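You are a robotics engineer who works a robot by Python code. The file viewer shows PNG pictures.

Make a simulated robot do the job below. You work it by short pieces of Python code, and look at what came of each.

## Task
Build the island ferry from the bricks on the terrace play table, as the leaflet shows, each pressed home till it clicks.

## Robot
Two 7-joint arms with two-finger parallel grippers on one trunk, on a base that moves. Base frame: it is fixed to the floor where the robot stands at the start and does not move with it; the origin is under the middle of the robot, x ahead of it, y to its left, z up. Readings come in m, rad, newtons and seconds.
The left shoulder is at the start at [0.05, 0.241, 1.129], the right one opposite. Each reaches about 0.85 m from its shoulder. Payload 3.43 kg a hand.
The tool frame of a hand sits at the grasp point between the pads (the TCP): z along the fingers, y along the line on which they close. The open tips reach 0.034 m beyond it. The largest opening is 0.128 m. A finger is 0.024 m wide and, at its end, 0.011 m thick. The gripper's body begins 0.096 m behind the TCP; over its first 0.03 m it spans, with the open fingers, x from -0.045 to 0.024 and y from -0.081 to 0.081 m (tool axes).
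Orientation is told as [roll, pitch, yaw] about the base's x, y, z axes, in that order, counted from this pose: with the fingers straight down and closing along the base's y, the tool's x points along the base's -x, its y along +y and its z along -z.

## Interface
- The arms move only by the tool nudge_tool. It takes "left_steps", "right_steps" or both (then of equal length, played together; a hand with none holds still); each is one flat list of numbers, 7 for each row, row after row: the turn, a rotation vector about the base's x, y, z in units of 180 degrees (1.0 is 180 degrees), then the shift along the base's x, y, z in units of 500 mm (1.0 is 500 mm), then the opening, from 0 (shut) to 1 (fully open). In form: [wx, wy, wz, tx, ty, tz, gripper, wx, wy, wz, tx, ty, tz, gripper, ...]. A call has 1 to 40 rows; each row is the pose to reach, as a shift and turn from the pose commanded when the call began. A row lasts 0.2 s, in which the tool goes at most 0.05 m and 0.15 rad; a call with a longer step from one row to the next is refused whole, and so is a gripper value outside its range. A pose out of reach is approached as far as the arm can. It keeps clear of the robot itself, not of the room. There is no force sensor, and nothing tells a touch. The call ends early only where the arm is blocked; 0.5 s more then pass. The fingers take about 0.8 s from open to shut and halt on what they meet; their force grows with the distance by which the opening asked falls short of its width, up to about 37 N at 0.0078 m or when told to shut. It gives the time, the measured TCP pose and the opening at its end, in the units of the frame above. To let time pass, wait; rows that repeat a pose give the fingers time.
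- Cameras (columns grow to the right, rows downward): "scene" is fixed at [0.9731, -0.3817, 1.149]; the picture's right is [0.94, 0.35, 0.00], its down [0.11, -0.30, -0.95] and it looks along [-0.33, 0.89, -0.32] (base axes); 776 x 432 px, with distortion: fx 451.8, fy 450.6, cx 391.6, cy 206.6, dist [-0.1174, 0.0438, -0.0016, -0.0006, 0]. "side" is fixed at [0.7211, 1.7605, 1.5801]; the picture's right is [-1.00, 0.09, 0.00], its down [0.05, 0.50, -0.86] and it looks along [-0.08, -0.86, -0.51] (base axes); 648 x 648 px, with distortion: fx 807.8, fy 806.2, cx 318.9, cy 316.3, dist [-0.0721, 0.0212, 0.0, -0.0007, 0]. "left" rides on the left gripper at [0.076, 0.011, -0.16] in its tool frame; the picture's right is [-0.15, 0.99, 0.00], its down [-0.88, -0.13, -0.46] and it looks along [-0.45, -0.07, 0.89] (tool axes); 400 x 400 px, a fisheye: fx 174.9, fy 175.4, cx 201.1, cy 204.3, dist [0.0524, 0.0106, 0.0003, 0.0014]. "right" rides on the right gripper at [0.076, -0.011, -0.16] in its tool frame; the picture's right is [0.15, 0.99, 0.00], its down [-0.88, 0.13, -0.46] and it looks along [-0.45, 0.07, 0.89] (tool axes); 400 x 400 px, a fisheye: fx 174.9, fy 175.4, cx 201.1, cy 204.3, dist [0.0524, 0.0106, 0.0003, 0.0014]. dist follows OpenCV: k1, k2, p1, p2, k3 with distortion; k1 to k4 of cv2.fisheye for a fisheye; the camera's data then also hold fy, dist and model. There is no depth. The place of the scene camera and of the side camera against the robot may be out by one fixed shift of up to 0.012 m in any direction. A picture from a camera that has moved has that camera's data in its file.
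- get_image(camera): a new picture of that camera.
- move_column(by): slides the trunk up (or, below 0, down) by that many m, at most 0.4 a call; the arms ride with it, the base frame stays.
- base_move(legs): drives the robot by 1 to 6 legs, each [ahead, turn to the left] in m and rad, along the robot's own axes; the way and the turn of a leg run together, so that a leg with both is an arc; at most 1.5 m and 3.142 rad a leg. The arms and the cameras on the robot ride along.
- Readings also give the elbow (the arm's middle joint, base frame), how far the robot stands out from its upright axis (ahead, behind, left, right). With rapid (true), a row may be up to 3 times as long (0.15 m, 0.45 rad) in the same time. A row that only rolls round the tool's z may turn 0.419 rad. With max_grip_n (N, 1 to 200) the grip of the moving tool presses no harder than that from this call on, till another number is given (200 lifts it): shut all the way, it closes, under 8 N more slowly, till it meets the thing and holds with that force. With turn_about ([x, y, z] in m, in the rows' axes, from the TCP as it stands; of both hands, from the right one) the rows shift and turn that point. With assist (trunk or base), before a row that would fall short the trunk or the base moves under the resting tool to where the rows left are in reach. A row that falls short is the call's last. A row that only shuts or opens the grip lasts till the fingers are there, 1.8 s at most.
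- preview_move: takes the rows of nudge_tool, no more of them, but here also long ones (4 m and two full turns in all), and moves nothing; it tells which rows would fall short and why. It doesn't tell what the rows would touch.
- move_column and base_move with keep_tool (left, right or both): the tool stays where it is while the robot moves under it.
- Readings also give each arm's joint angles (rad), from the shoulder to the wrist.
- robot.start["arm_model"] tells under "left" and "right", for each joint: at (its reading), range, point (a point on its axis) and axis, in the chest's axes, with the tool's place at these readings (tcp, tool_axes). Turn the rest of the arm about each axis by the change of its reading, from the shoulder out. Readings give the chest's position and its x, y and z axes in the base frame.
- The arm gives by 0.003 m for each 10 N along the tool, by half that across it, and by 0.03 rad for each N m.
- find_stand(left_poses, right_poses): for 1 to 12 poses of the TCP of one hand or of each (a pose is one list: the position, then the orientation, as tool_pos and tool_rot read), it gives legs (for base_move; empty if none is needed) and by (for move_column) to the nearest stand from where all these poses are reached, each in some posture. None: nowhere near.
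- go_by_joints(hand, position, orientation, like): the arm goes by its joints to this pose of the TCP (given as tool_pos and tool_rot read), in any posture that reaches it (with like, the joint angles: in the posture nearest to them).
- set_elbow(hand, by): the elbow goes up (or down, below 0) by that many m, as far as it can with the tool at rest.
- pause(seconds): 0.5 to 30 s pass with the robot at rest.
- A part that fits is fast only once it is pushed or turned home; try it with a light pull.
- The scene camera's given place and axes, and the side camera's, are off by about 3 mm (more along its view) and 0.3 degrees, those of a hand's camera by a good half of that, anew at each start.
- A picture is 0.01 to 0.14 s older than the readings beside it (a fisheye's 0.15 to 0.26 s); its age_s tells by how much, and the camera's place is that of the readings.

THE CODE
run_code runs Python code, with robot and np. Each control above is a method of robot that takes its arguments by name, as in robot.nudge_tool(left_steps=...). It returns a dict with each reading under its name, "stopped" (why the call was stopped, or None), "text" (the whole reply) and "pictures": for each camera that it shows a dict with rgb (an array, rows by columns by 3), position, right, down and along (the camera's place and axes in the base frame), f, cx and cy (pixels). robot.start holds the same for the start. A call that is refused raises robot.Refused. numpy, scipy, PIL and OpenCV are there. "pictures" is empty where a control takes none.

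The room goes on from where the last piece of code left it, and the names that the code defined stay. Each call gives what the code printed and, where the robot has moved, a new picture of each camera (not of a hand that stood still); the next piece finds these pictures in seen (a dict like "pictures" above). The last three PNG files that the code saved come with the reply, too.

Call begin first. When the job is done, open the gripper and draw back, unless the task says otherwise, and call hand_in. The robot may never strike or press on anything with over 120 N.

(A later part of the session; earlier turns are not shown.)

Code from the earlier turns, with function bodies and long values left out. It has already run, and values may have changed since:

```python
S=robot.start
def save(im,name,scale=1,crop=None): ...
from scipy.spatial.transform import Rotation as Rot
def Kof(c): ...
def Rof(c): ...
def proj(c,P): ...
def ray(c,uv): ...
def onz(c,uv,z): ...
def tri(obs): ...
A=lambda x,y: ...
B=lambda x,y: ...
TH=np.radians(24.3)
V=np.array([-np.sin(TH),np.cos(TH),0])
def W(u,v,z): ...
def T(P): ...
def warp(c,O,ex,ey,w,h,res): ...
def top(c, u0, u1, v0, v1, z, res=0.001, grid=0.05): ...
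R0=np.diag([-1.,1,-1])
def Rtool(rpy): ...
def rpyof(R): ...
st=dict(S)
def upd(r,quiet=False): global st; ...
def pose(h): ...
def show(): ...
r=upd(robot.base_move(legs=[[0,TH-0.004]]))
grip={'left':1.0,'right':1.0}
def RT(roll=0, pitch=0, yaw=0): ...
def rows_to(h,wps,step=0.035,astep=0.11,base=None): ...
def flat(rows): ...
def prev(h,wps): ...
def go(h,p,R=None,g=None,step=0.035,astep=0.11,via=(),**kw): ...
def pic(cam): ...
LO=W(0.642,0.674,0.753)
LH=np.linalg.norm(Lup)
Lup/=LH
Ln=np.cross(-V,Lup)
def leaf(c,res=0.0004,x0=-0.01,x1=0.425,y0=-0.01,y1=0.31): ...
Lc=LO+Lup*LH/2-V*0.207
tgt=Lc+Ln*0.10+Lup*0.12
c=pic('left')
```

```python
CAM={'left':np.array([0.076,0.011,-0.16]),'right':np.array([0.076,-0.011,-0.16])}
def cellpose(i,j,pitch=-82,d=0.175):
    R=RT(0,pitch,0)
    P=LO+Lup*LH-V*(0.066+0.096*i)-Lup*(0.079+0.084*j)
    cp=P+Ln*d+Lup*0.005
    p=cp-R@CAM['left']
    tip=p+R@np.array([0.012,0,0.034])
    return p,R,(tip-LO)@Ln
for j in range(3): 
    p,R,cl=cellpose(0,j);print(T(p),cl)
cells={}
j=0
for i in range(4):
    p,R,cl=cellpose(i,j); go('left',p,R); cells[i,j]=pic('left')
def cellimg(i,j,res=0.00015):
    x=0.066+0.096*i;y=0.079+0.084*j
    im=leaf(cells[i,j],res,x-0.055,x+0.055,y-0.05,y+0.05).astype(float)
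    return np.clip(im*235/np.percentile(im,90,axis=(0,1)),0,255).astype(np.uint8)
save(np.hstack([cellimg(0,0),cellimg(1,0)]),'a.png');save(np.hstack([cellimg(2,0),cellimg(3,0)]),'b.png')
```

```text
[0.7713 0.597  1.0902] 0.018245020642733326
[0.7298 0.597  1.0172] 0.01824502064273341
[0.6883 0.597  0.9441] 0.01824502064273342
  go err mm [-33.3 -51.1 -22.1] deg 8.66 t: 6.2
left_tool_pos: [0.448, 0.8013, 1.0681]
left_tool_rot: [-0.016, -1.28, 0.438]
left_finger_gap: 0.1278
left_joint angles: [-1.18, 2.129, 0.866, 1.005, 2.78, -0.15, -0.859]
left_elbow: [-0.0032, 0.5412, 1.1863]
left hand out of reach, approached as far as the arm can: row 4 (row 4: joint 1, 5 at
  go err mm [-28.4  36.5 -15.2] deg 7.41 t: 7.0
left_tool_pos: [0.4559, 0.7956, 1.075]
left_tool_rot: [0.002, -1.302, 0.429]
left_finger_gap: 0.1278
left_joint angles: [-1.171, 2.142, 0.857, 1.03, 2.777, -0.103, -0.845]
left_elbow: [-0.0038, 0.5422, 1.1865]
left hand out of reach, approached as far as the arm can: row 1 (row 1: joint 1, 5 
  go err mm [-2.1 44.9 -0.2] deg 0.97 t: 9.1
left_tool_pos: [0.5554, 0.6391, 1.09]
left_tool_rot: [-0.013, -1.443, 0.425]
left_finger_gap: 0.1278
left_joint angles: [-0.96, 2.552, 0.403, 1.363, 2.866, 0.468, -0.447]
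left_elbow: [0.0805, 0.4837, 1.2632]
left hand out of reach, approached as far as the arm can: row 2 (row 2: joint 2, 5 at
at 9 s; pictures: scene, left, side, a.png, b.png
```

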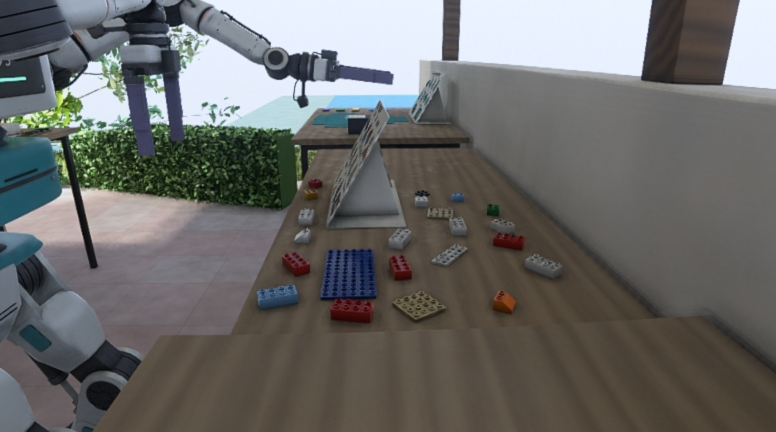

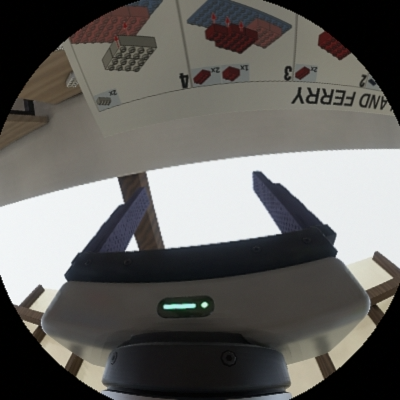

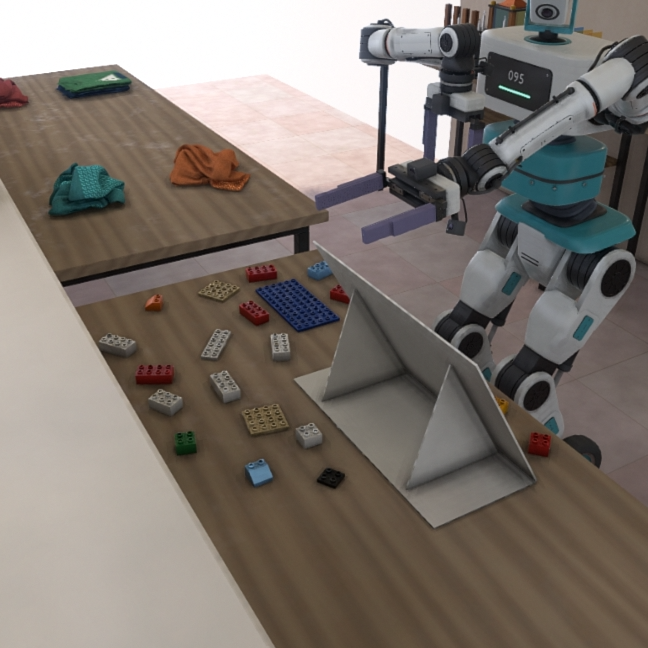

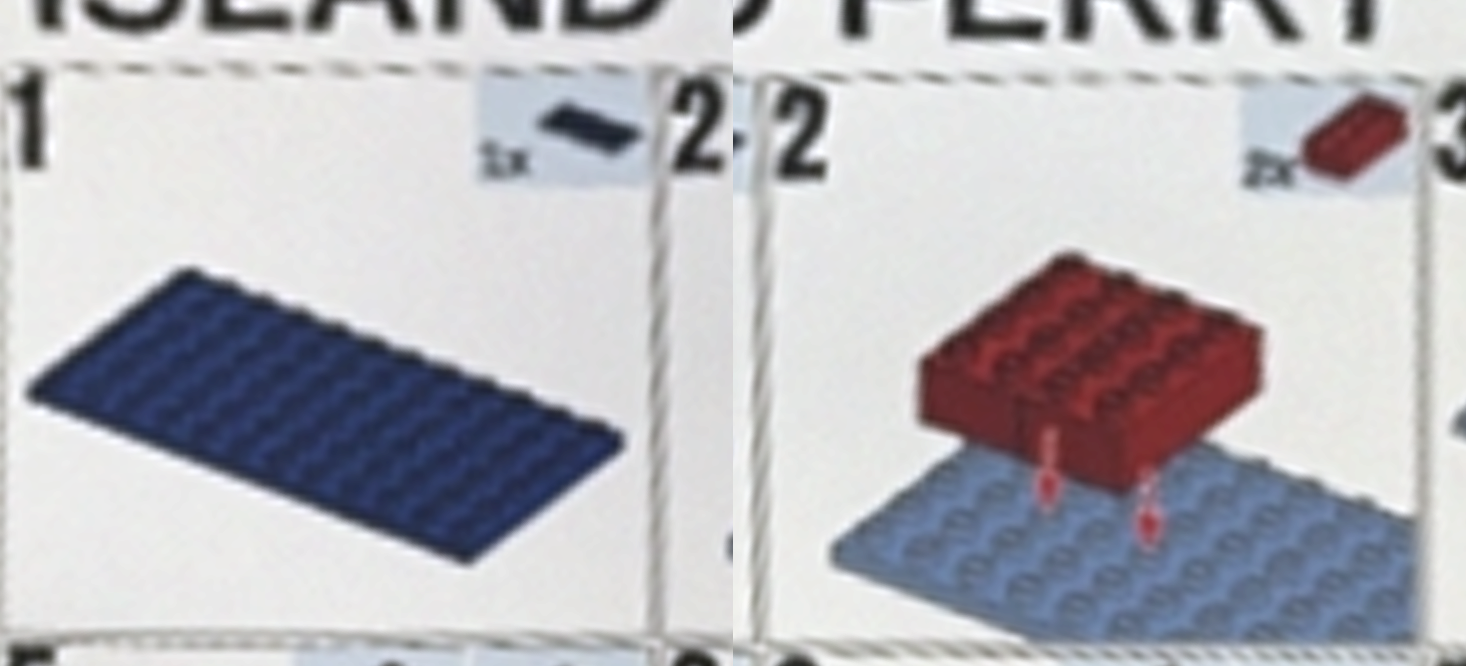

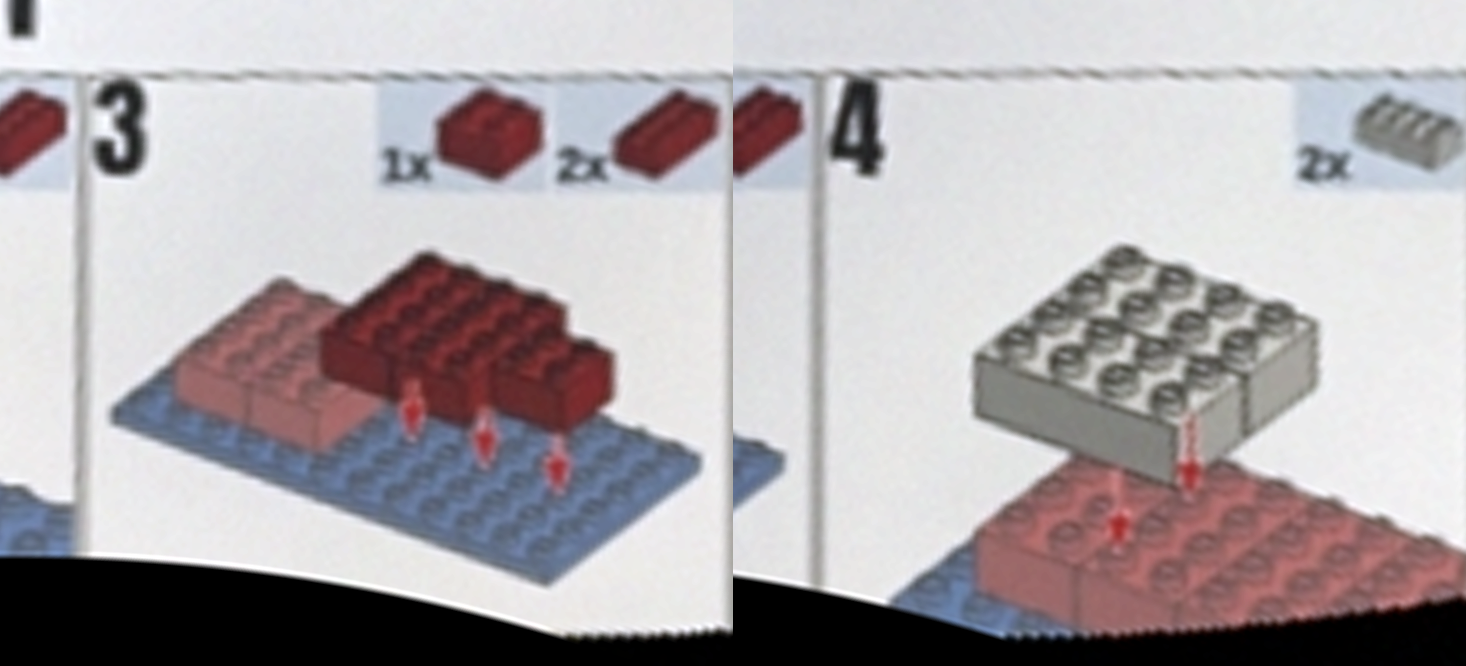

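```python
AM=S['arm_model']
def fk(h,q,full=False):
    m=AM[h];R=np.eye(3);t=np.zeros(3);pts=[];axs=[]
    for i in range(7):
        a=np.array(m['axis'][i]);a=a/np.linalg.norm(a);p=np.array(m['point'][i])
        pts.append(R@p+t);axs.append(R@a)
        Ri=Rot.from_rotvec(a*(q[i]-m['at'][i])).as_matrix()
        t=R@(p-Ri@p)+t;R=R@Ri
    P=R@np.array(m['tcp'])+t;Rt=R@np.array(m['tool_axes']).T
    return (P,Rt,np.array(pts),np.array(axs)) if full else (P,Rt)
def chest(): return np.array(st['chest position']),np.array(st['chest axes']).T
cp,cR=chest();P,Rt=fk('left',st['left_joint angles']);print(cp+cR@P,pose('left')[0]);print(cR@Rt-pose('left')[1])
class Short(Exception):pass
def check(h,rows):
    r=robot.preview_move(**{h+'_steps':flat(rows)})
    return r['text']
def go(h,p,R=None,g=None,step=0.035,astep=0.11,via=(),chk=True,**kw):
    if R is None: R=pose(h)[1]
    g0=grip[h]
    if g is not None: grip[h]=g
    rows=rows_to(h,list(via)+[(np.array(p,float),R)],step,astep)
    assert len(rows)<=40,len(rows)
    if chk:
        t=check(h,rows)
        if not t.startswith('every row'):
            grip[h]=g0; raise Short(t)
    r=upd(robot.nudge_tool(**{h+'_steps':flat(rows)},**kw))
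    pm,Rm=pose(h); e=T(pm-p)*1000; ea=np.degrees(Rot.from_matrix(Rm@R.T).magnitude())
    if np.linalg.norm(e)>4 or ea>1.5: print('  go err mm',e.round(1),'deg',round(ea,2), r['text'].split('chest axes')[-1][60:])
    return r
p,R=pose('left');go('left',p+Ln*0.05)
r=upd(robot.set_elbow(hand='left',by=-0.2));print(r['text']);show()
for j in (1,2):
  for i in range(4):
    p,R,cl=cellpose(i,j,-75,0.19);print(i,j,round(cl,3),check('left',rows_to('left',[(p,R)])))
```

```text
[0.5559 0.6393 1.0902] [0.5554 0.6391 1.09  ]
[[ 0.0001  0.0013  0.0005]
 [ 0.0014  0.0005 -0.0011]
 [-0.0001  0.001   0.0006]]
t: 10.3
left_tool_pos: [0.516, 0.6218, 1.1158]
left_tool_rot: [-0.021, -1.439, 0.425]
left_finger_gap: 0.1278
left_joint angles: [-0.747, 2.552, 0.236, 1.583, 2.862, 0.525, -0.377]
left_elbow: [0.0546, 0.4725, 1.3067]
left hand out of reach, approached as far as the arm can: row 1
right_tool_pos: [0.3066, 0.2115, 1.0159]
right_tool_rot: [-0.001, 0.0, 0.42]
right_finger_gap: 0.1279
right_joint angles: [1.752, 0.016, -1.368, 1.574, -1.386, 1.772, -1.546]
right_elbow: [0.4156, -0.0599, 1.1857]
trunk travel left (down, up): [-0.3, 0.101]
robot x, y, heading: [-0.0001, -0.001, 0.419]
stands out: [0.762, 0.28, 0.476, 0.294]
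chest position: [0.0003, 0.0001, 1.1287]
chest axes: [[0.9125, 0.4091, -0.0001], [-0.4091, 0.9125, 0.0], [0.0001, 0.0, 1.0]]
left uvz [0.7262 0.3544 1.1158] rpy deg (yaw rel table) [ -1.2  -82.45   0.05] gap 0.1278 q [-0.747, 2.552, 0.236, 1.583, 2.862, 0.525, -0.377] elbow [0.2442 0.4082 1.3067]
right uvz [0.3665 0.0666 1.0159] rpy deg (yaw rel table) [-0.06  0.   -0.24] gap 0.1279 q [1.752, 0.016, -1.368, 1.574, -1.386, 1.772, -1.546] elbow [ 0.3541 -0.2256  1.1857]
base [-0.0005 -0.0009] -0.29 chest [ 0.0003 -0.      1.1287] out [0.762, 0.28, 0.476, 0.294] [-0.3, 0.101] t 10.3
0 1 0.018 every row is in reach
1 1 0.018 every row is in reach
2 1 0.018 every row is in reach
3 1 0.018 left hand would fall short: row 1, 2, 3, 4 (row 1: joint 2, 5 at its end (1 is at the shoulder); short by 0.02 m and 0.035 rad; another posture of the arm reaches the last pose; with assist the robot looks for a place from which the rows are in reach)
0 2 0.018 left hand would fall short: row 9 (row 9: joint 1 at its end (1 is at the shoulder); short by 0.023 m and 0.017 rad; another posture of the arm reaches the last pose; with assist the robot looks for a place from which the rows are in reach)
1 2 0.018 every row is in reach
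2 2 0.018 every row is in reach
3 2 0.018 left hand would fall short: row 3, 4, 5, 6 (row 3: joint 2, 5 at its end (1 is at the shoulder); short by 0.033 m and 0.035 rad; another posture of the arm reaches the last pose; with assist the robot looks for a place from which the rows are in reach)
at 10 s; pictures: scene, left, side
```

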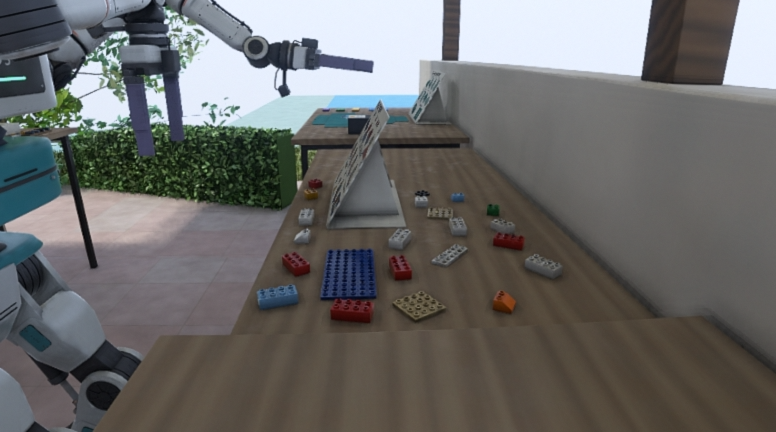

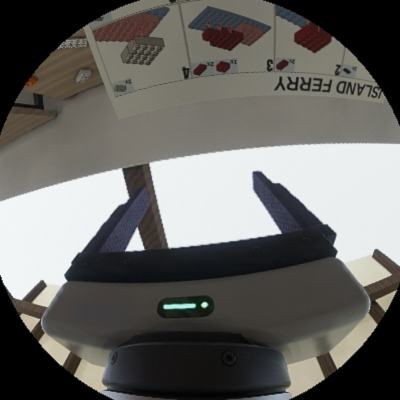

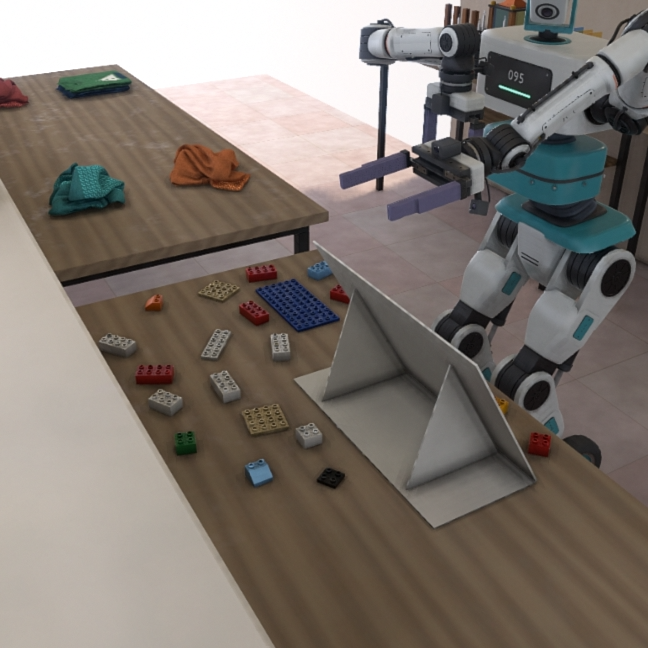

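```python
def lims(h): return np.array(AM[h]['range'])
def ik(h,p,R,q0,ch=None,iters=60,center=0.3):
    cp,cR=ch if ch is not None else chest()
    p=cR.T@(p-cp);R=cR.T@R;q=np.array(q0,float);L=lims(h);mid=L.mean(1);half=(L[:,1]-L[:,0])/2
    for it in range(iters):
        P,Rt,pts,axs=fk(h,q,True)
        e=np.r_[p-P,0.3*Rot.from_matrix(R@Rt.T).as_rotvec()]
        J=np.vstack([np.cross(axs,P-pts).T,0.3*axs.T])
        Ji=J.T@np.linalg.inv(J@J.T+1e-4*np.eye(6))
        x=(q-mid)/half
        dq=Ji@e+(np.eye(7)-Ji@J)@(-center*x**5*(it<iters-8))
        n=np.abs(dq).max()
        if n>0.3:dq*=0.3/n
        q=np.clip(q+dq,L[:,0]+0.01,L[:,1]-0.01)
    P,Rt,pts,axs=fk(h,q,True)
    err=np.linalg.norm(p-P)+0.3*Rot.from_matrix(R@Rt.T).magnitude()
    return q,err,np.minimum(q-L[:,0],L[:,1]-q).min(),cp+cR@pts[3]
rng=np.random.default_rng(0)
def iks(h,p,R,n=24,ch=None,pr=True):
    L=lims(h);out=[]
    for k in range(n):
        q,e,m,el=ik(h,p,R,rng.uniform(L[:,0],L[:,1])*0.8,ch)
        if e<0.002 and all(np.abs(q-o[0]).max()>0.6 for o in out): out.append((q,m,el))
    out.sort(key=lambda o:-o[1])
    if pr:
        for q,m,el in out: print('  ',q.round(2),round(m,2),T(el).round(2))
    return out
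for i,j in((0,1),(3,2)):
    p,R,cl=cellpose(i,j,-75,0.19);print(i,j);iks('left',p,R)
print('safe');iks('left',W(0.52,0.40,1.06),RT(0,-75,0))
```

```text
0 1
   [ 1.51  1.09 -1.74  0.85 -0.22  0.25  1.87] 0.82 [0.21 0.51 1.12]
   [ 0.91  0.61  0.31  0.85  0.97 -0.85 -0.84] 0.82 [0.26 0.42 0.99]
   [ 0.91  0.89 -0.34  0.85  1.5  -0.58 -0.7 ] 0.82 [0.22 0.48 1.02]
   [ 1.29  0.27  1.31  0.85  0.09 -1.11 -1.36] 0.67 [0.33 0.34 1.05]
   [ 0.88  0.73  0.05  0.85 -1.96  0.74  2.38] 0.62 [0.24 0.45 1.  ]
   [1.73 0.35 2.18 0.85 2.48 0.99 1.3 ] 0.38 [0.34 0.36 1.16]
   [ 1.79  1.02 -2.32  0.85 -2.47 -0.29 -1.85] 0.24 [0.22 0.5  1.15]
3 2
   [ 0.4   0.43 -0.17  1.71  0.17 -0.75  0.32] 0.8 [0.18 0.37 0.88]
   [ 0.84  0.94 -1.03  1.71 -0.02 -0.7   1.28] 0.8 [0.21 0.48 1.01]
safe
   [ 0.17  0.58  0.43  2.29  0.66 -1.25  0.1 ] 0.22 [0.11 0.42 0.88]
   [ 1.06  1.71 -1.13  2.29  0.34 -0.61  1.35] 0.22 [0.03 0.55 1.15]
   [ 2.39 -0.18  2.34  2.29  2.52  1.37  0.73] 0.22 [0.27 0.2  1.34]
   [ 0.48  0.06  0.62  2.29 -2.66  1.58  2.73] 0.2 [0.21 0.27 0.86]
   [-0.13  2.38 -0.39  2.29  2.66  0.68 -0.41] 0.19 [0.1  0.46 1.34]
at 10 s; pictures: none, as the robot has not moved
```

```python
def goj(h,p,R,like=None):
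    kw={} if like is None else {'like':[float(x) for x in like]}
    r=upd(robot.go_by_joints(hand=h,position=[float(x) for x in p],orientation=[float(x) for x in rpyof(R)],**kw)); return r
p=W(0.62,0.45,1.2);R=RT(0,-70,0)
try:
    go('left',p,R)
except Short as e: print(e)
show()
q,e,m,el=ik('left',p,R,[0.9,0.7,-0.4,1.7,0,-0.8,0.6]);print(q,e,m,T(el))
```

```text
left uvz [0.6221 0.4479 1.1974] rpy deg (yaw rel table) [  0.17 -70.02   0.22] gap 0.1278 q [-0.173, 2.487, -0.117, 1.703, 2.81, -0.002, -0.33] elbow [0.1147 0.4319 1.3676]
right uvz [0.3665 0.0665 1.0158] rpy deg (yaw rel table) [-0.06  0.   -0.24] gap 0.1279 q [1.751, 0.016, -1.37, 1.574, -1.386, 1.77, -1.546] elbow [ 0.3548 -0.2299  1.1878]
base [-0.0005 -0.0009] -0.29 chest [-0.0001  0.0007  1.1287] out [0.657, 0.28, 0.53, 0.294] [-0.3, 0.101] t 11.9
[ 1.1641  1.1835 -0.5253  1.6993  1.0497 -1.0926  0.3549] 4.625722011626782e-16 0.8139683128249118 [0.1742 0.5247 1.0946]
at 12 s; pictures: scene, left, side
```

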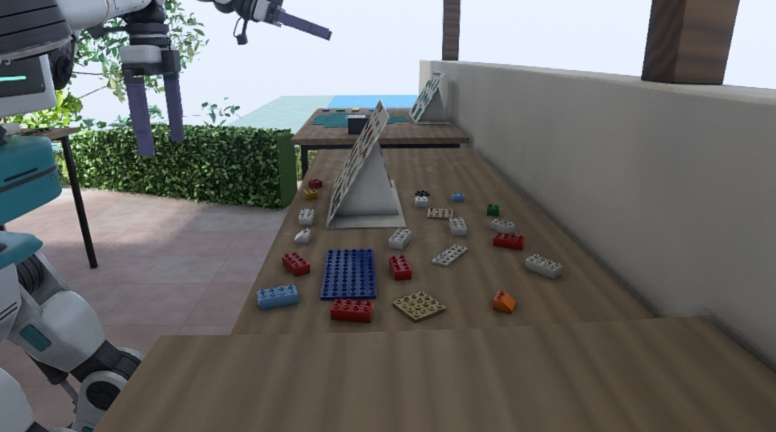

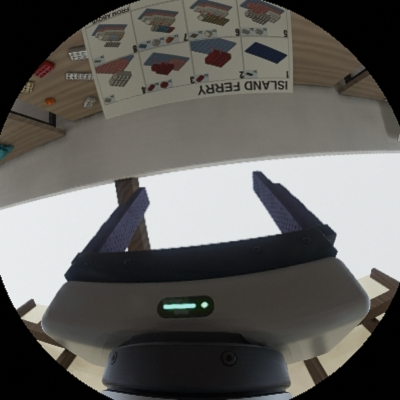

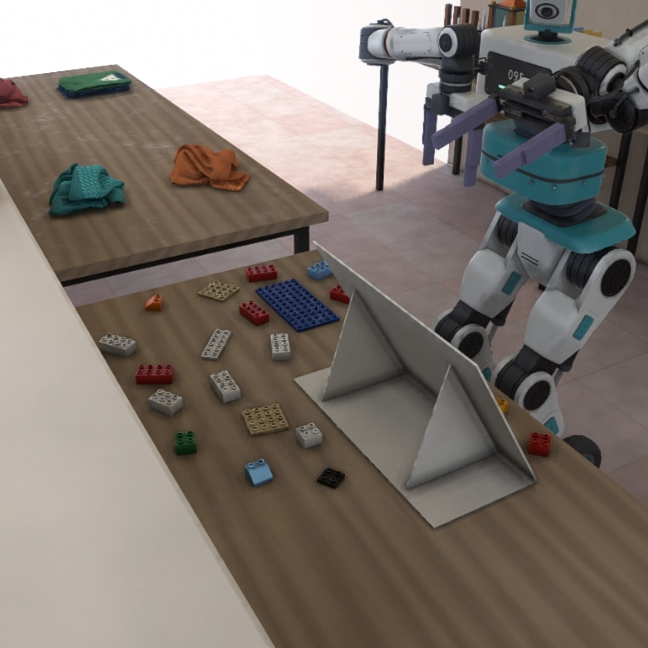

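```python
goj('left',p,R,q);show()
j=1
for i in range(4):
    p,R,cl=cellpose(i,j,-75,0.19); go('left',p,R,via=[(p+Ln*0.04,R)] if i==0 else ()); cells[i,j]=pic('left')
save(np.hstack([cellimg(0,1),cellimg(1,1)]),'a.png');save(np.hstack([cellimg(2,1),cellimg(3,1)]),'b.png')
```

```text
left uvz [0.6196 0.4496 1.2003] rpy deg (yaw rel table) [  0.29 -70.02  -0.35] gap 0.1278 q [-0.152, 2.276, 0.059, 1.696, 1.581, -0.209, 0.71] elbow [0.1029 0.4733 1.3251]
right uvz [0.3664 0.0664 1.0159] rpy deg (yaw rel table) [-0.06  0.   -0.24] gap 0.1279 q [1.751, 0.016, -1.37, 1.574, -1.386, 1.772, -1.546] elbow [ 0.3548 -0.2299  1.1878]
base [-0.0005 -0.0009] -0.29 chest [-0.0002  0.0008  1.1284] out [0.655, 0.28, 0.542, 0.294] [-0.3, 0.101] t 14.2
Traceback (most recent call last):
  File "code11", line 5, in <module>
    p,R,cl=cellpose(i,j,-75,0.19); go('left',p,R,via=[(p+Ln*0.04,R)] if i==0 else ()); cells[i,j]=pic('left')
                                   ~~^^^^^^^^^^^^^^^^^^^^^^^^^^^^^^^^^^^^^^^^^^^^^^^^
  File "code8", line 27, in go
    grip[h]=g0; raise Short(t)
                ^^^^^^^^^^^^^^
Short: left hand would fall short: row 2, 3 (row 2: joint 2, 5 at its end (1 is at the shoulder); short by 0.01 m and 0.017 rad; another posture of the arm reaches the last pose; with assist the robot looks for a place from which the rows are in reach)
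at 18 s; pictures: scene, left, side
```

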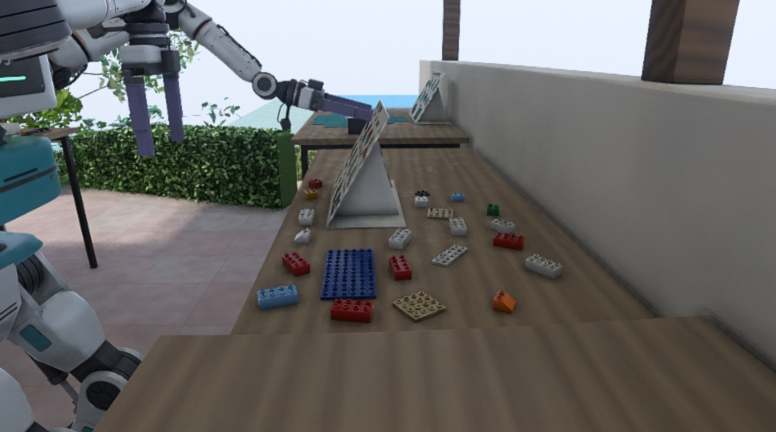

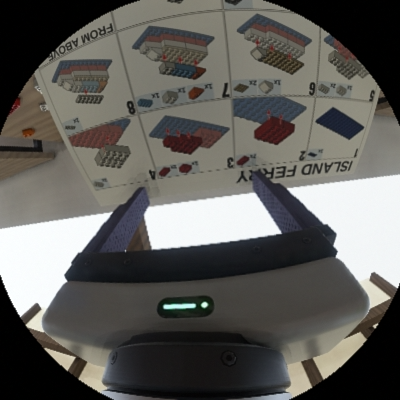

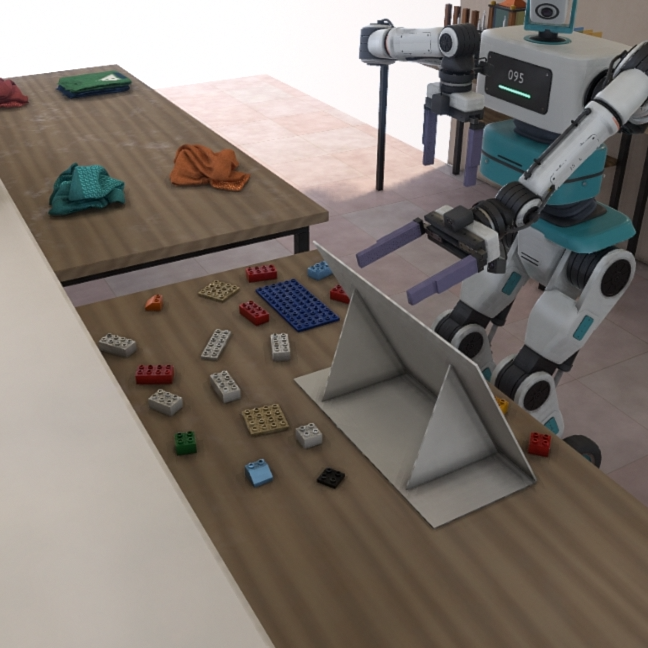

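```python
save(np.hstack([cellimg(0,1),cellimg(1,1)]),'a.png');save(cellimg(2,1),'b.png')
go('left',W(0.64,0.46,1.15),RT(0,-60,0));show()
r=upd(robot.set_elbow(hand='left',by=-0.25));print(r['text']);show()
```

```text
left uvz [0.6418 0.4597 1.1518] rpy deg (yaw rel table) [ -0.92 -60.05   0.39] gap 0.1278 q [-0.332, 2.395, 0.04, 1.536, 2.409, -0.244, -0.007] elbow [0.1437 0.4487 1.3398]
right uvz [0.3672 0.0663 1.0157] rpy deg (yaw rel table) [-0.06  0.   -0.24] gap 0.1279 q [1.751, 0.016, -1.37, 1.574, -1.386, 1.77, -1.546] elbow [ 0.3539 -0.2283  1.1892]
base [-0.0005 -0.0009] -0.29 chest [ 0.0005 -0.      1.1299] out [0.676, 0.28, 0.543, 0.294] [-0.3, 0.101] t 20.7
t: 23.2
left_tool_pos: [0.3949, 0.6836, 1.1506]
left_tool_rot: [-0.016, -1.044, 0.432]
left_finger_gap: 0.1278
left_joint angles: [-1.049, 1.902, 1.356, 1.531, 1.398, -0.859, 0.377]
left_elbow: [-0.0759, 0.5453, 1.1823]
left hand out of reach, approached as far as the arm can: row 1
right_tool_pos: [0.3073, 0.2115, 1.0161]
right_tool_rot: [-0.001, 0.0, 0.42]
right_finger_gap: 0.1279
right_joint angles: [1.756, 0.016, -1.367, 1.571, -1.382, 1.775, -1.546]
right_elbow: [0.4154, -0.0607, 1.1864]
trunk travel left (down, up): [-0.3, 0.101]
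robot x, y, heading: [-0.0001, -0.001, 0.419]
stands out: [0.675, 0.28, 0.585, 0.295]
chest position: [-0.0, 0.0003, 1.1263]
chest axes: [[0.9125, 0.4091, 0.0001], [-0.4091, 0.9125, 0.0001], [-0.0001, -0.0001, 1.0]]
left uvz [0.6412 0.4605 1.1506] rpy deg (yaw rel table) [ -0.92 -59.82   0.45] gap 0.1278 q [-1.049, 1.902, 1.356, 1.531, 1.398, -0.859, 0.377] elbow [0.1552 0.5282 1.1823]
right uvz [0.3671 0.0663 1.0161] rpy deg (yaw rel table) [-0.06  0.   -0.24] gap 0.1279 q [1.756, 0.016, -1.367, 1.571, -1.382, 1.775, -1.546] elbow [ 0.3536 -0.2263  1.1864]
base [-0.0005 -0.0009] -0.29 chest [0.0001 0.0003 1.1263] out [0.675, 0.28, 0.585, 0.295] [-0.3, 0.101] t 23.2
at 23 s; pictures: scene, left, side, a.png, b.png
```

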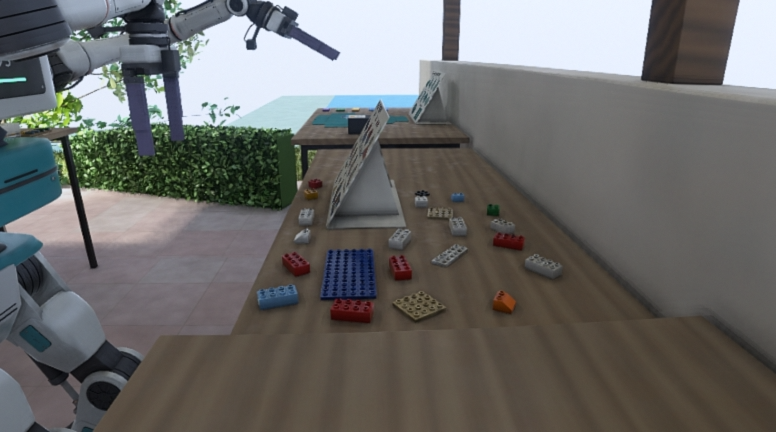

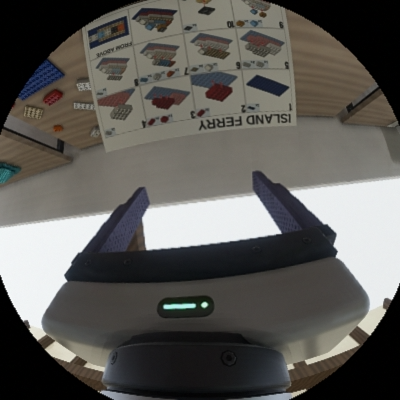

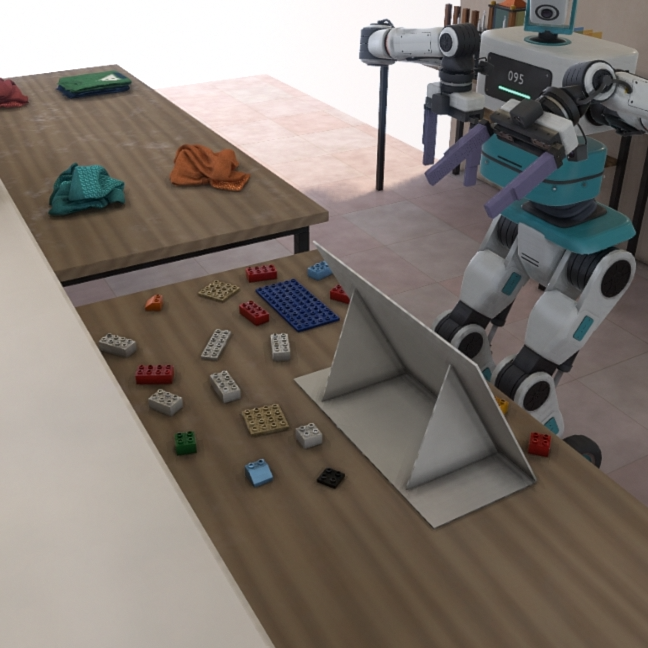

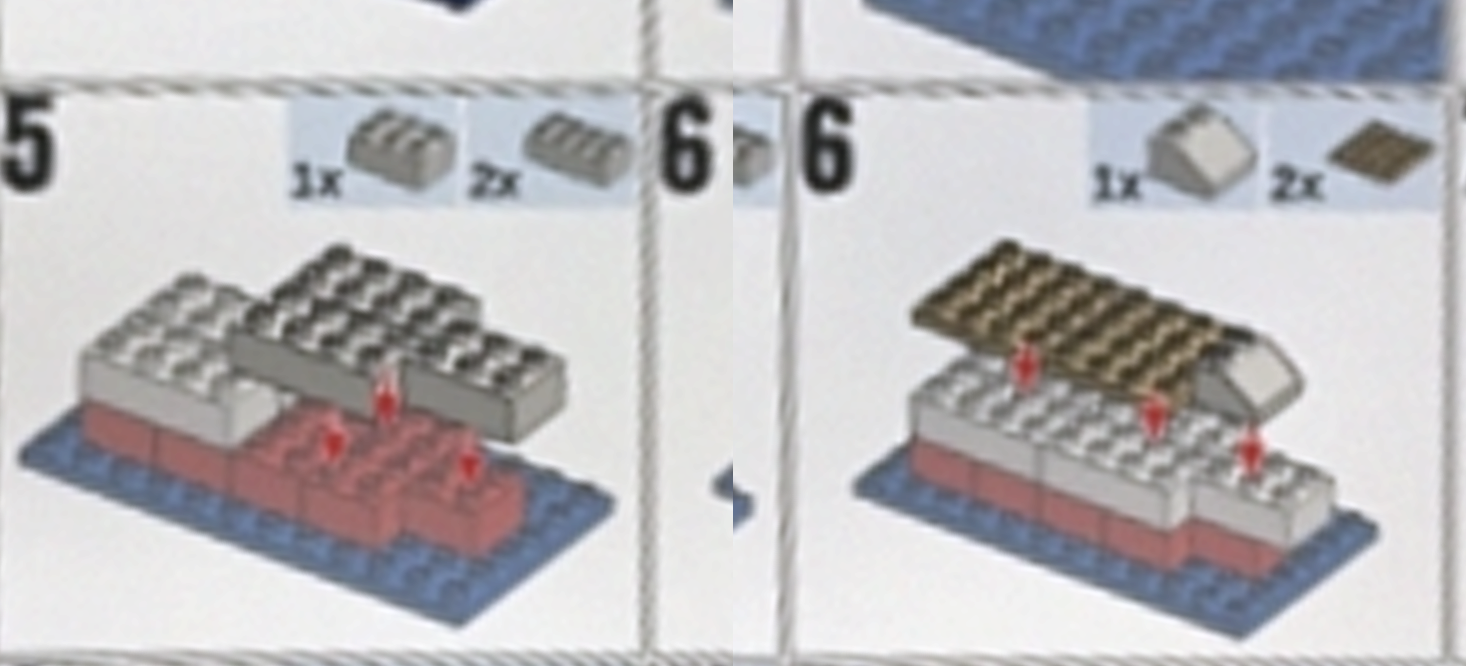

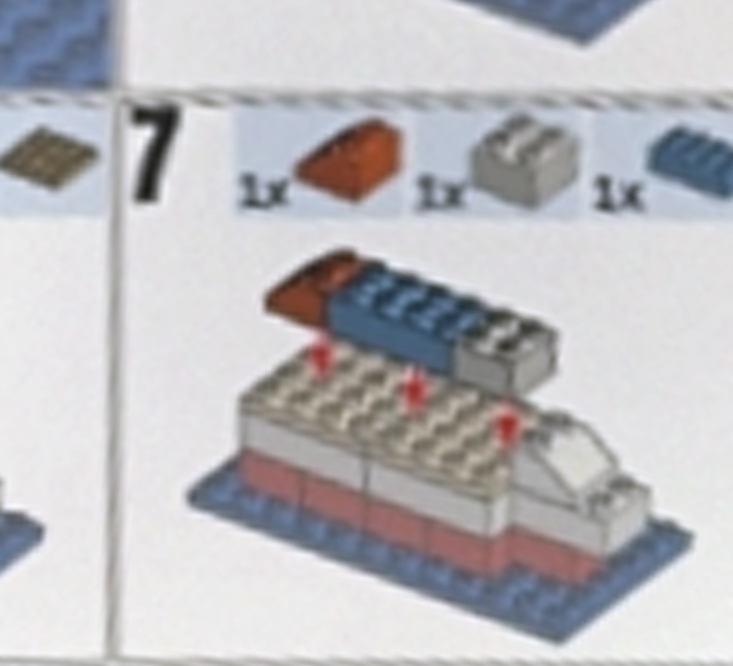

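```python
go('left',W(0.62,0.42,1.2),RT(0,-60,0))
p=W(0.60,0.38,1.2);R=RT(0,-70,0)
q,e,m,el=ik('left',p,R,[0.6,0.4,-0.1,1.9,0,-1.1,0.3]);print(q,e,m,T(el))
goj('left',p,R,q);show()
for i,j in ((3,1),(3,2),(2,2),(1,2),(0,2)):
    p,R,cl=cellpose(i,j,-75,0.19);print(i,j,round(cl,3),check('left',rows_to('left',[(p,R)])))
```

```text
[ 1.1276  1.0942 -0.47    1.9052  0.8989 -1.2593  0.5399] 1.6132225349303957e-16 0.6080904845010158 [0.1953 0.5114 1.0815]
left uvz [0.6005 0.3806 1.1989] rpy deg (yaw rel table) [ -0.06 -70.36   0.34] gap 0.1278 q [-0.162, 2.194, 0.271, 1.906, 1.112, -0.471, 1.169] elbow [0.1015 0.4898 1.3097]
right uvz [0.3671 0.0663 1.0157] rpy deg (yaw rel table) [-0.06  0.   -0.24] gap 0.1279 q [1.751, 0.016, -1.37, 1.574, -1.388, 1.77, -1.546] elbow [ 0.3553 -0.2287  1.1904]
base [-0.0005 -0.0009] -0.29 chest [-0.0005  0.0007  1.1293] out [0.636, 0.28, 0.563, 0.294] [-0.3, 0.101] t 26.3
3 1 0.018 every row is in reach
3 2 0.018 every row is in reach
2 2 0.018 every row is in reach
1 2 0.018 every row is in reach
0 2 0.018 left hand would fall short: row 9, 10, 11 (row 9: joint 1 at its end (1 is at the shoulder); short by 0.029 m and 0.0 rad; another posture of the arm reaches the last pose; with assist the robot looks for a place from which the rows are in reach)
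at 26 s; pictures: scene, left, side
```

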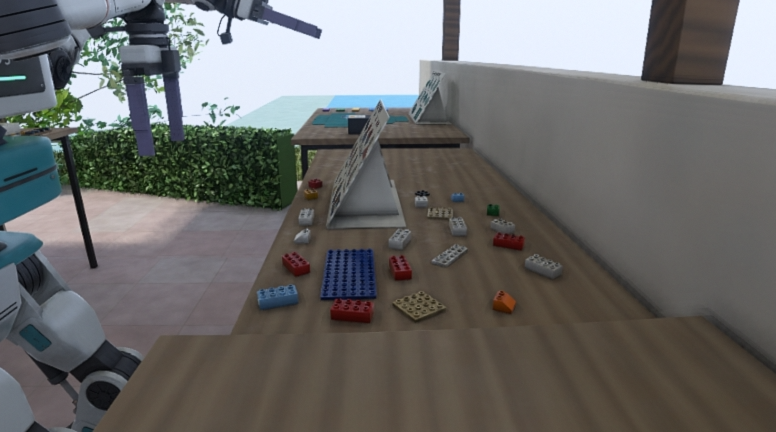

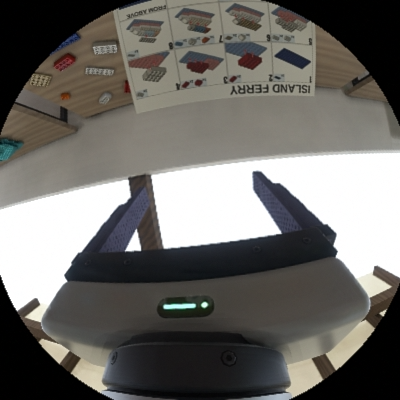

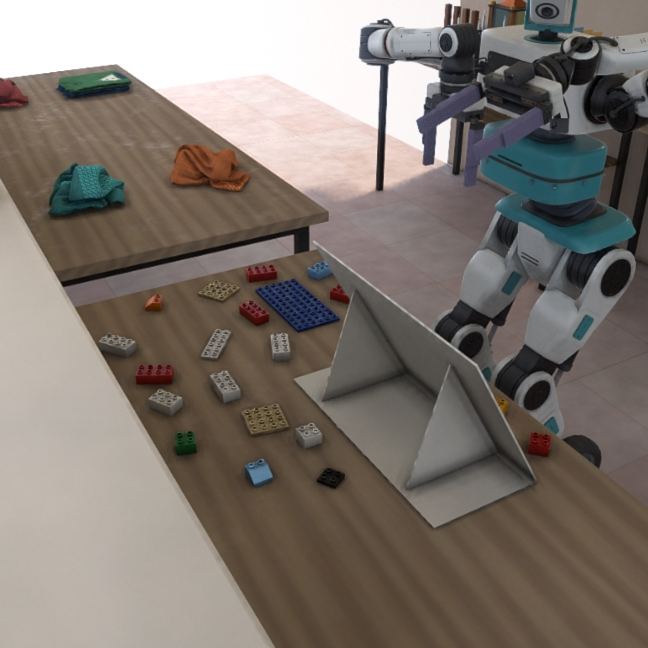

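```python
for i,j in ((3,1),(3,2),(2,2),(1,2),(0,2)):
    p,R,cl=cellpose(i,j,-75,0.195)
    if i==0: p=p-V*0.05
    try: go('left',p,R,via=[(p+Ln*0.04,R)] if j==1 else ())
    except Short as e: print(i,j,e)
    cells[i,j]=pic('left')
save(np.hstack([cellimg(3,1),cellimg(0,2)]),'a.png');save(np.hstack([cellimg(1,2),cellimg(2,2)]),'b.png');save(cellimg(3,2,0.0001),'c.png')
```

```text
0 2 left hand would fall short: row 1, 2 (row 1: joint 1, 7 at its end (1 is at the shoulder); short by 0.013 m and 0.0 rad; another posture of the arm reaches the last pose; with assist the robot looks for a place from which the rows are in reach)
at 31 s; pictures: scene, left, side, a.png, b.png, c.png
```

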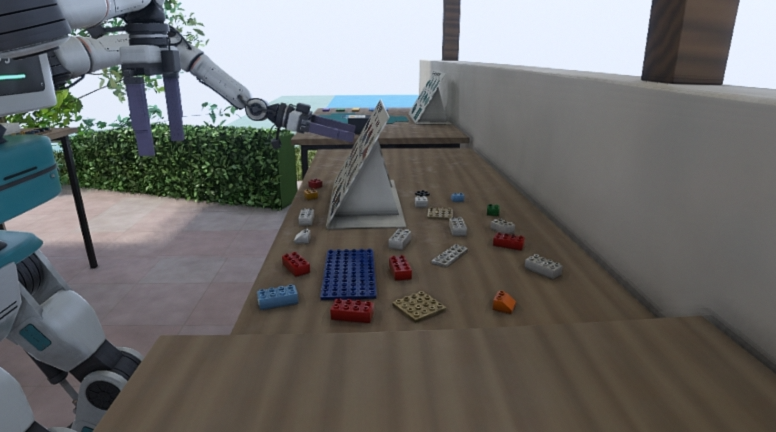

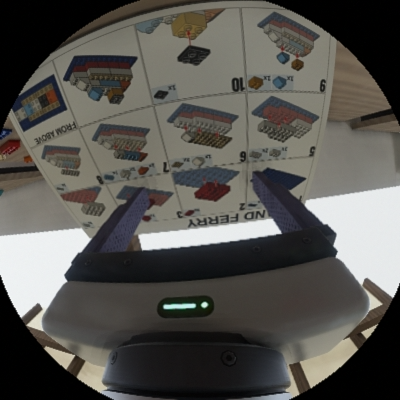

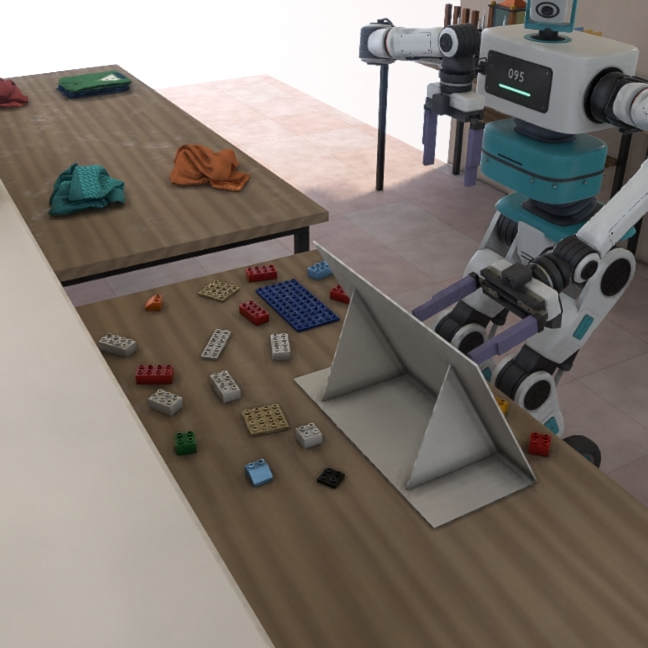

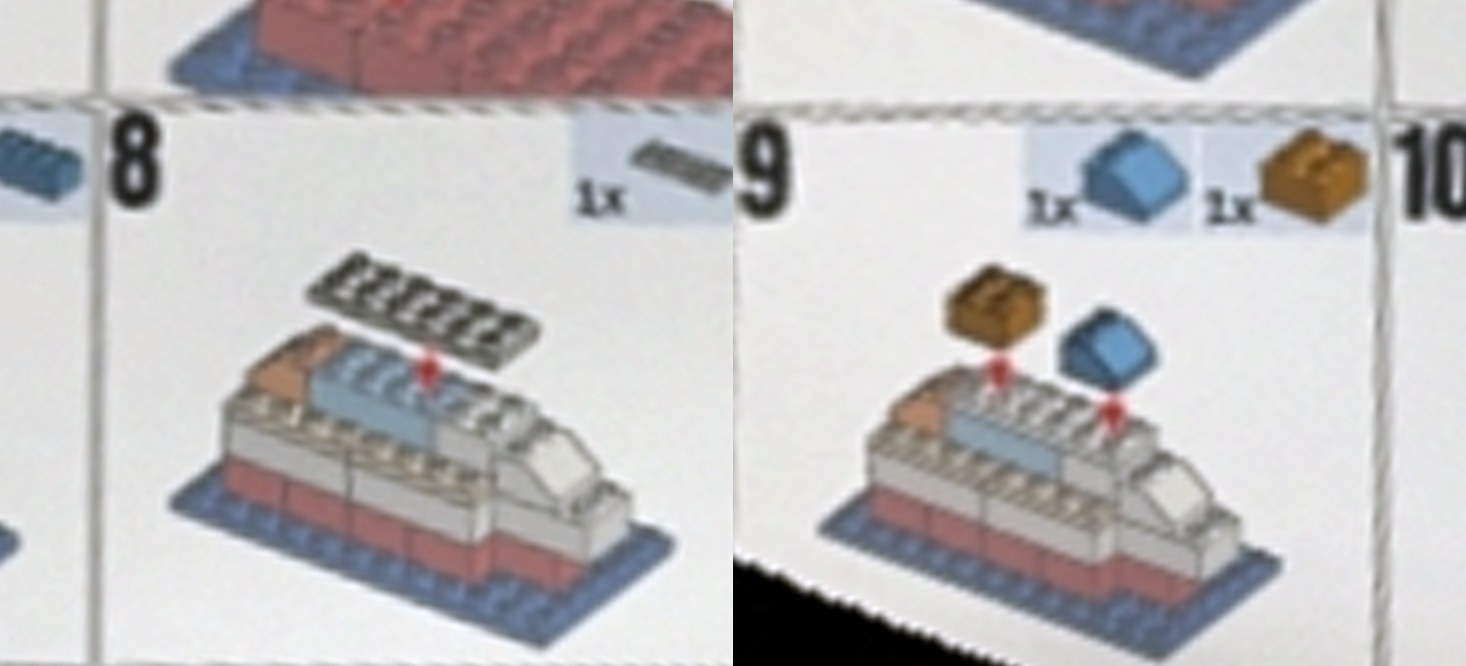

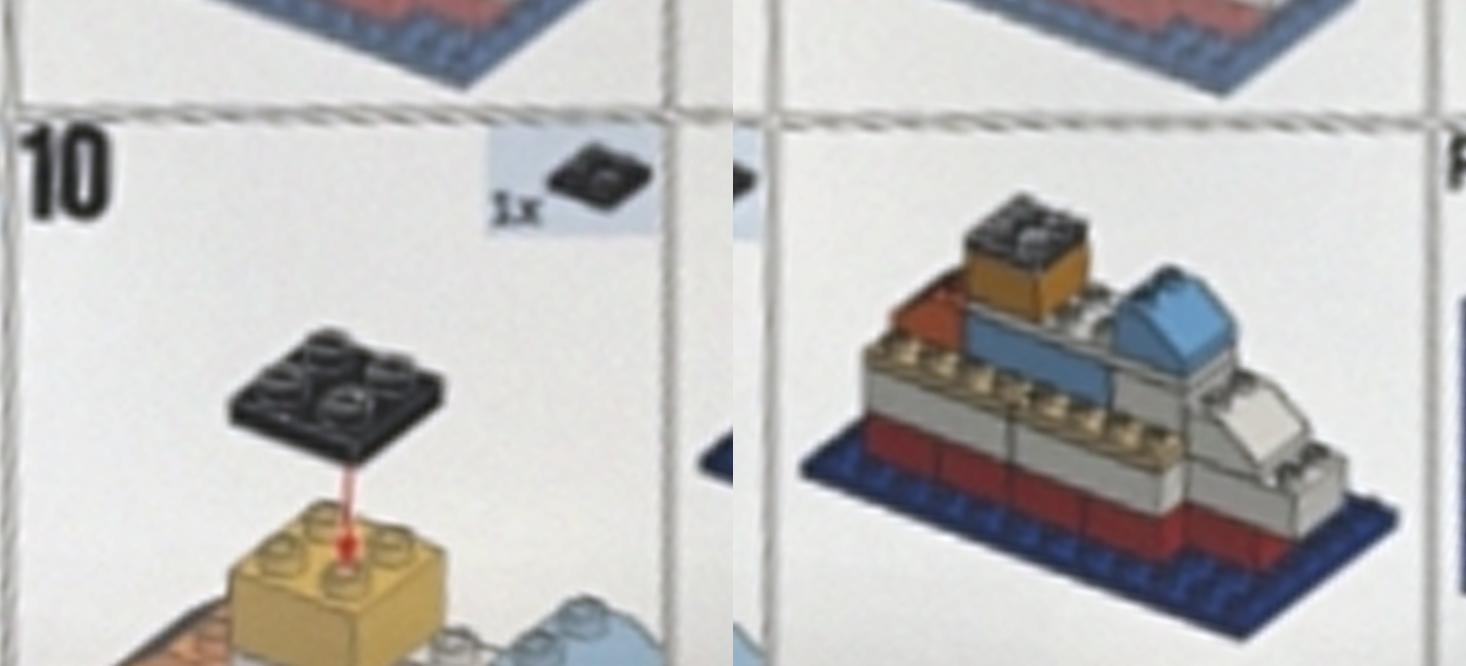

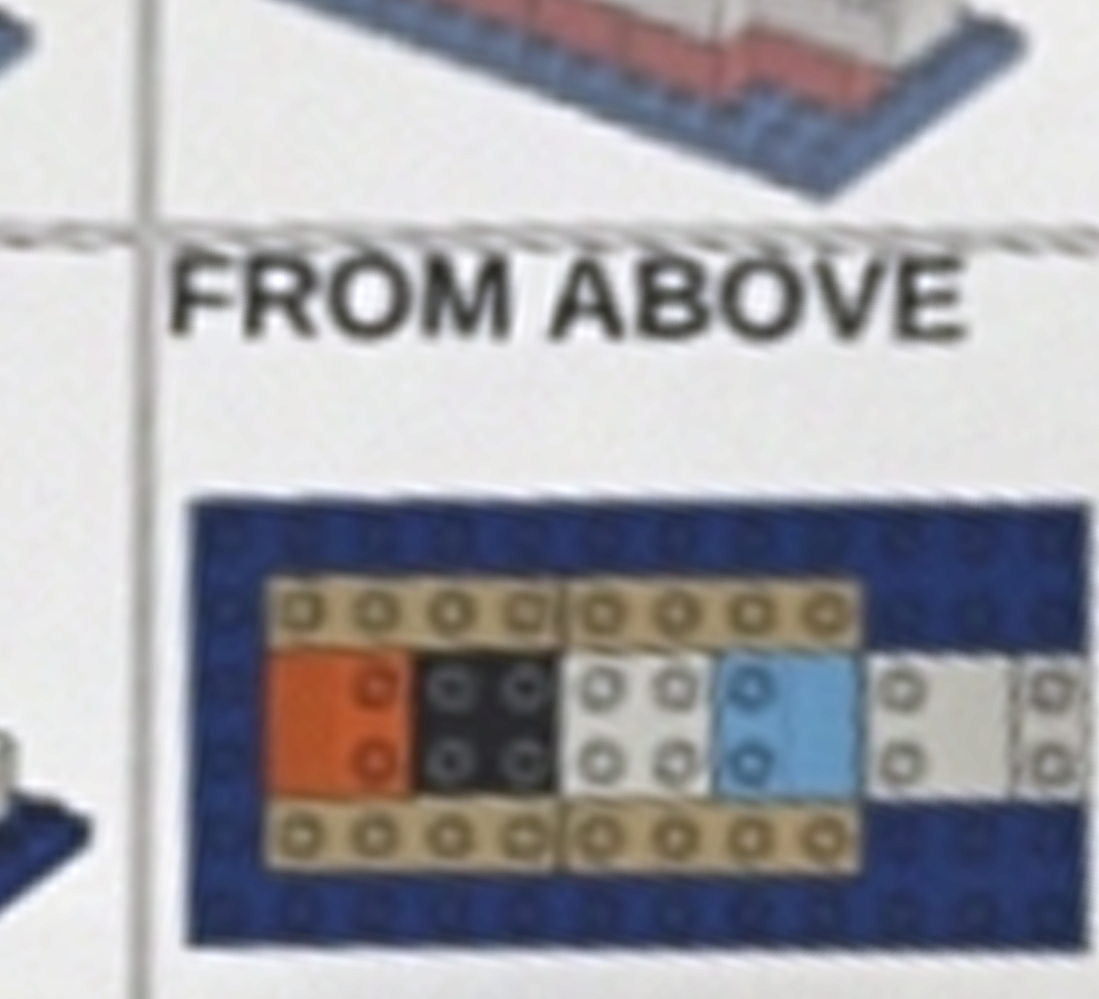

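```python
p,R=pose('left');go('left',p+Ln*0.06)
go('left',W(0.52,0.40,1.08),RT(0,-45,0))
go('left',W(0.36,0.33,1.08),RT(0,0,0))
r=upd(robot.base_move(legs=[[0.18,0]]));show()
c1=pic('scene');c2=pic('side');save(c1,'a.png',3,(0,0,400,432));save(c2,'b.png',3,(300,0,648,520))
```

```text
Traceback (most recent call last):
  File "code15", line 3, in <module>
    go('left',W(0.52,0.40,1.08),RT(0,-45,0))
    ~~^^^^^^^^^^^^^^^^^^^^^^^^^^^^^^^^^^^^^^
  File "code8", line 27, in go
    grip[h]=g0; raise Short(t)
                ^^^^^^^^^^^^^^
Short: left hand would fall short: row 5 (row 5: joint 2 at its end (1 is at the shoulder); short by 0.009 m and 0.035 rad; another posture of the arm reaches the last pose; with assist the robot looks for a place from which the rows are in reach)
at 32 s; pictures: scene, left, side
```

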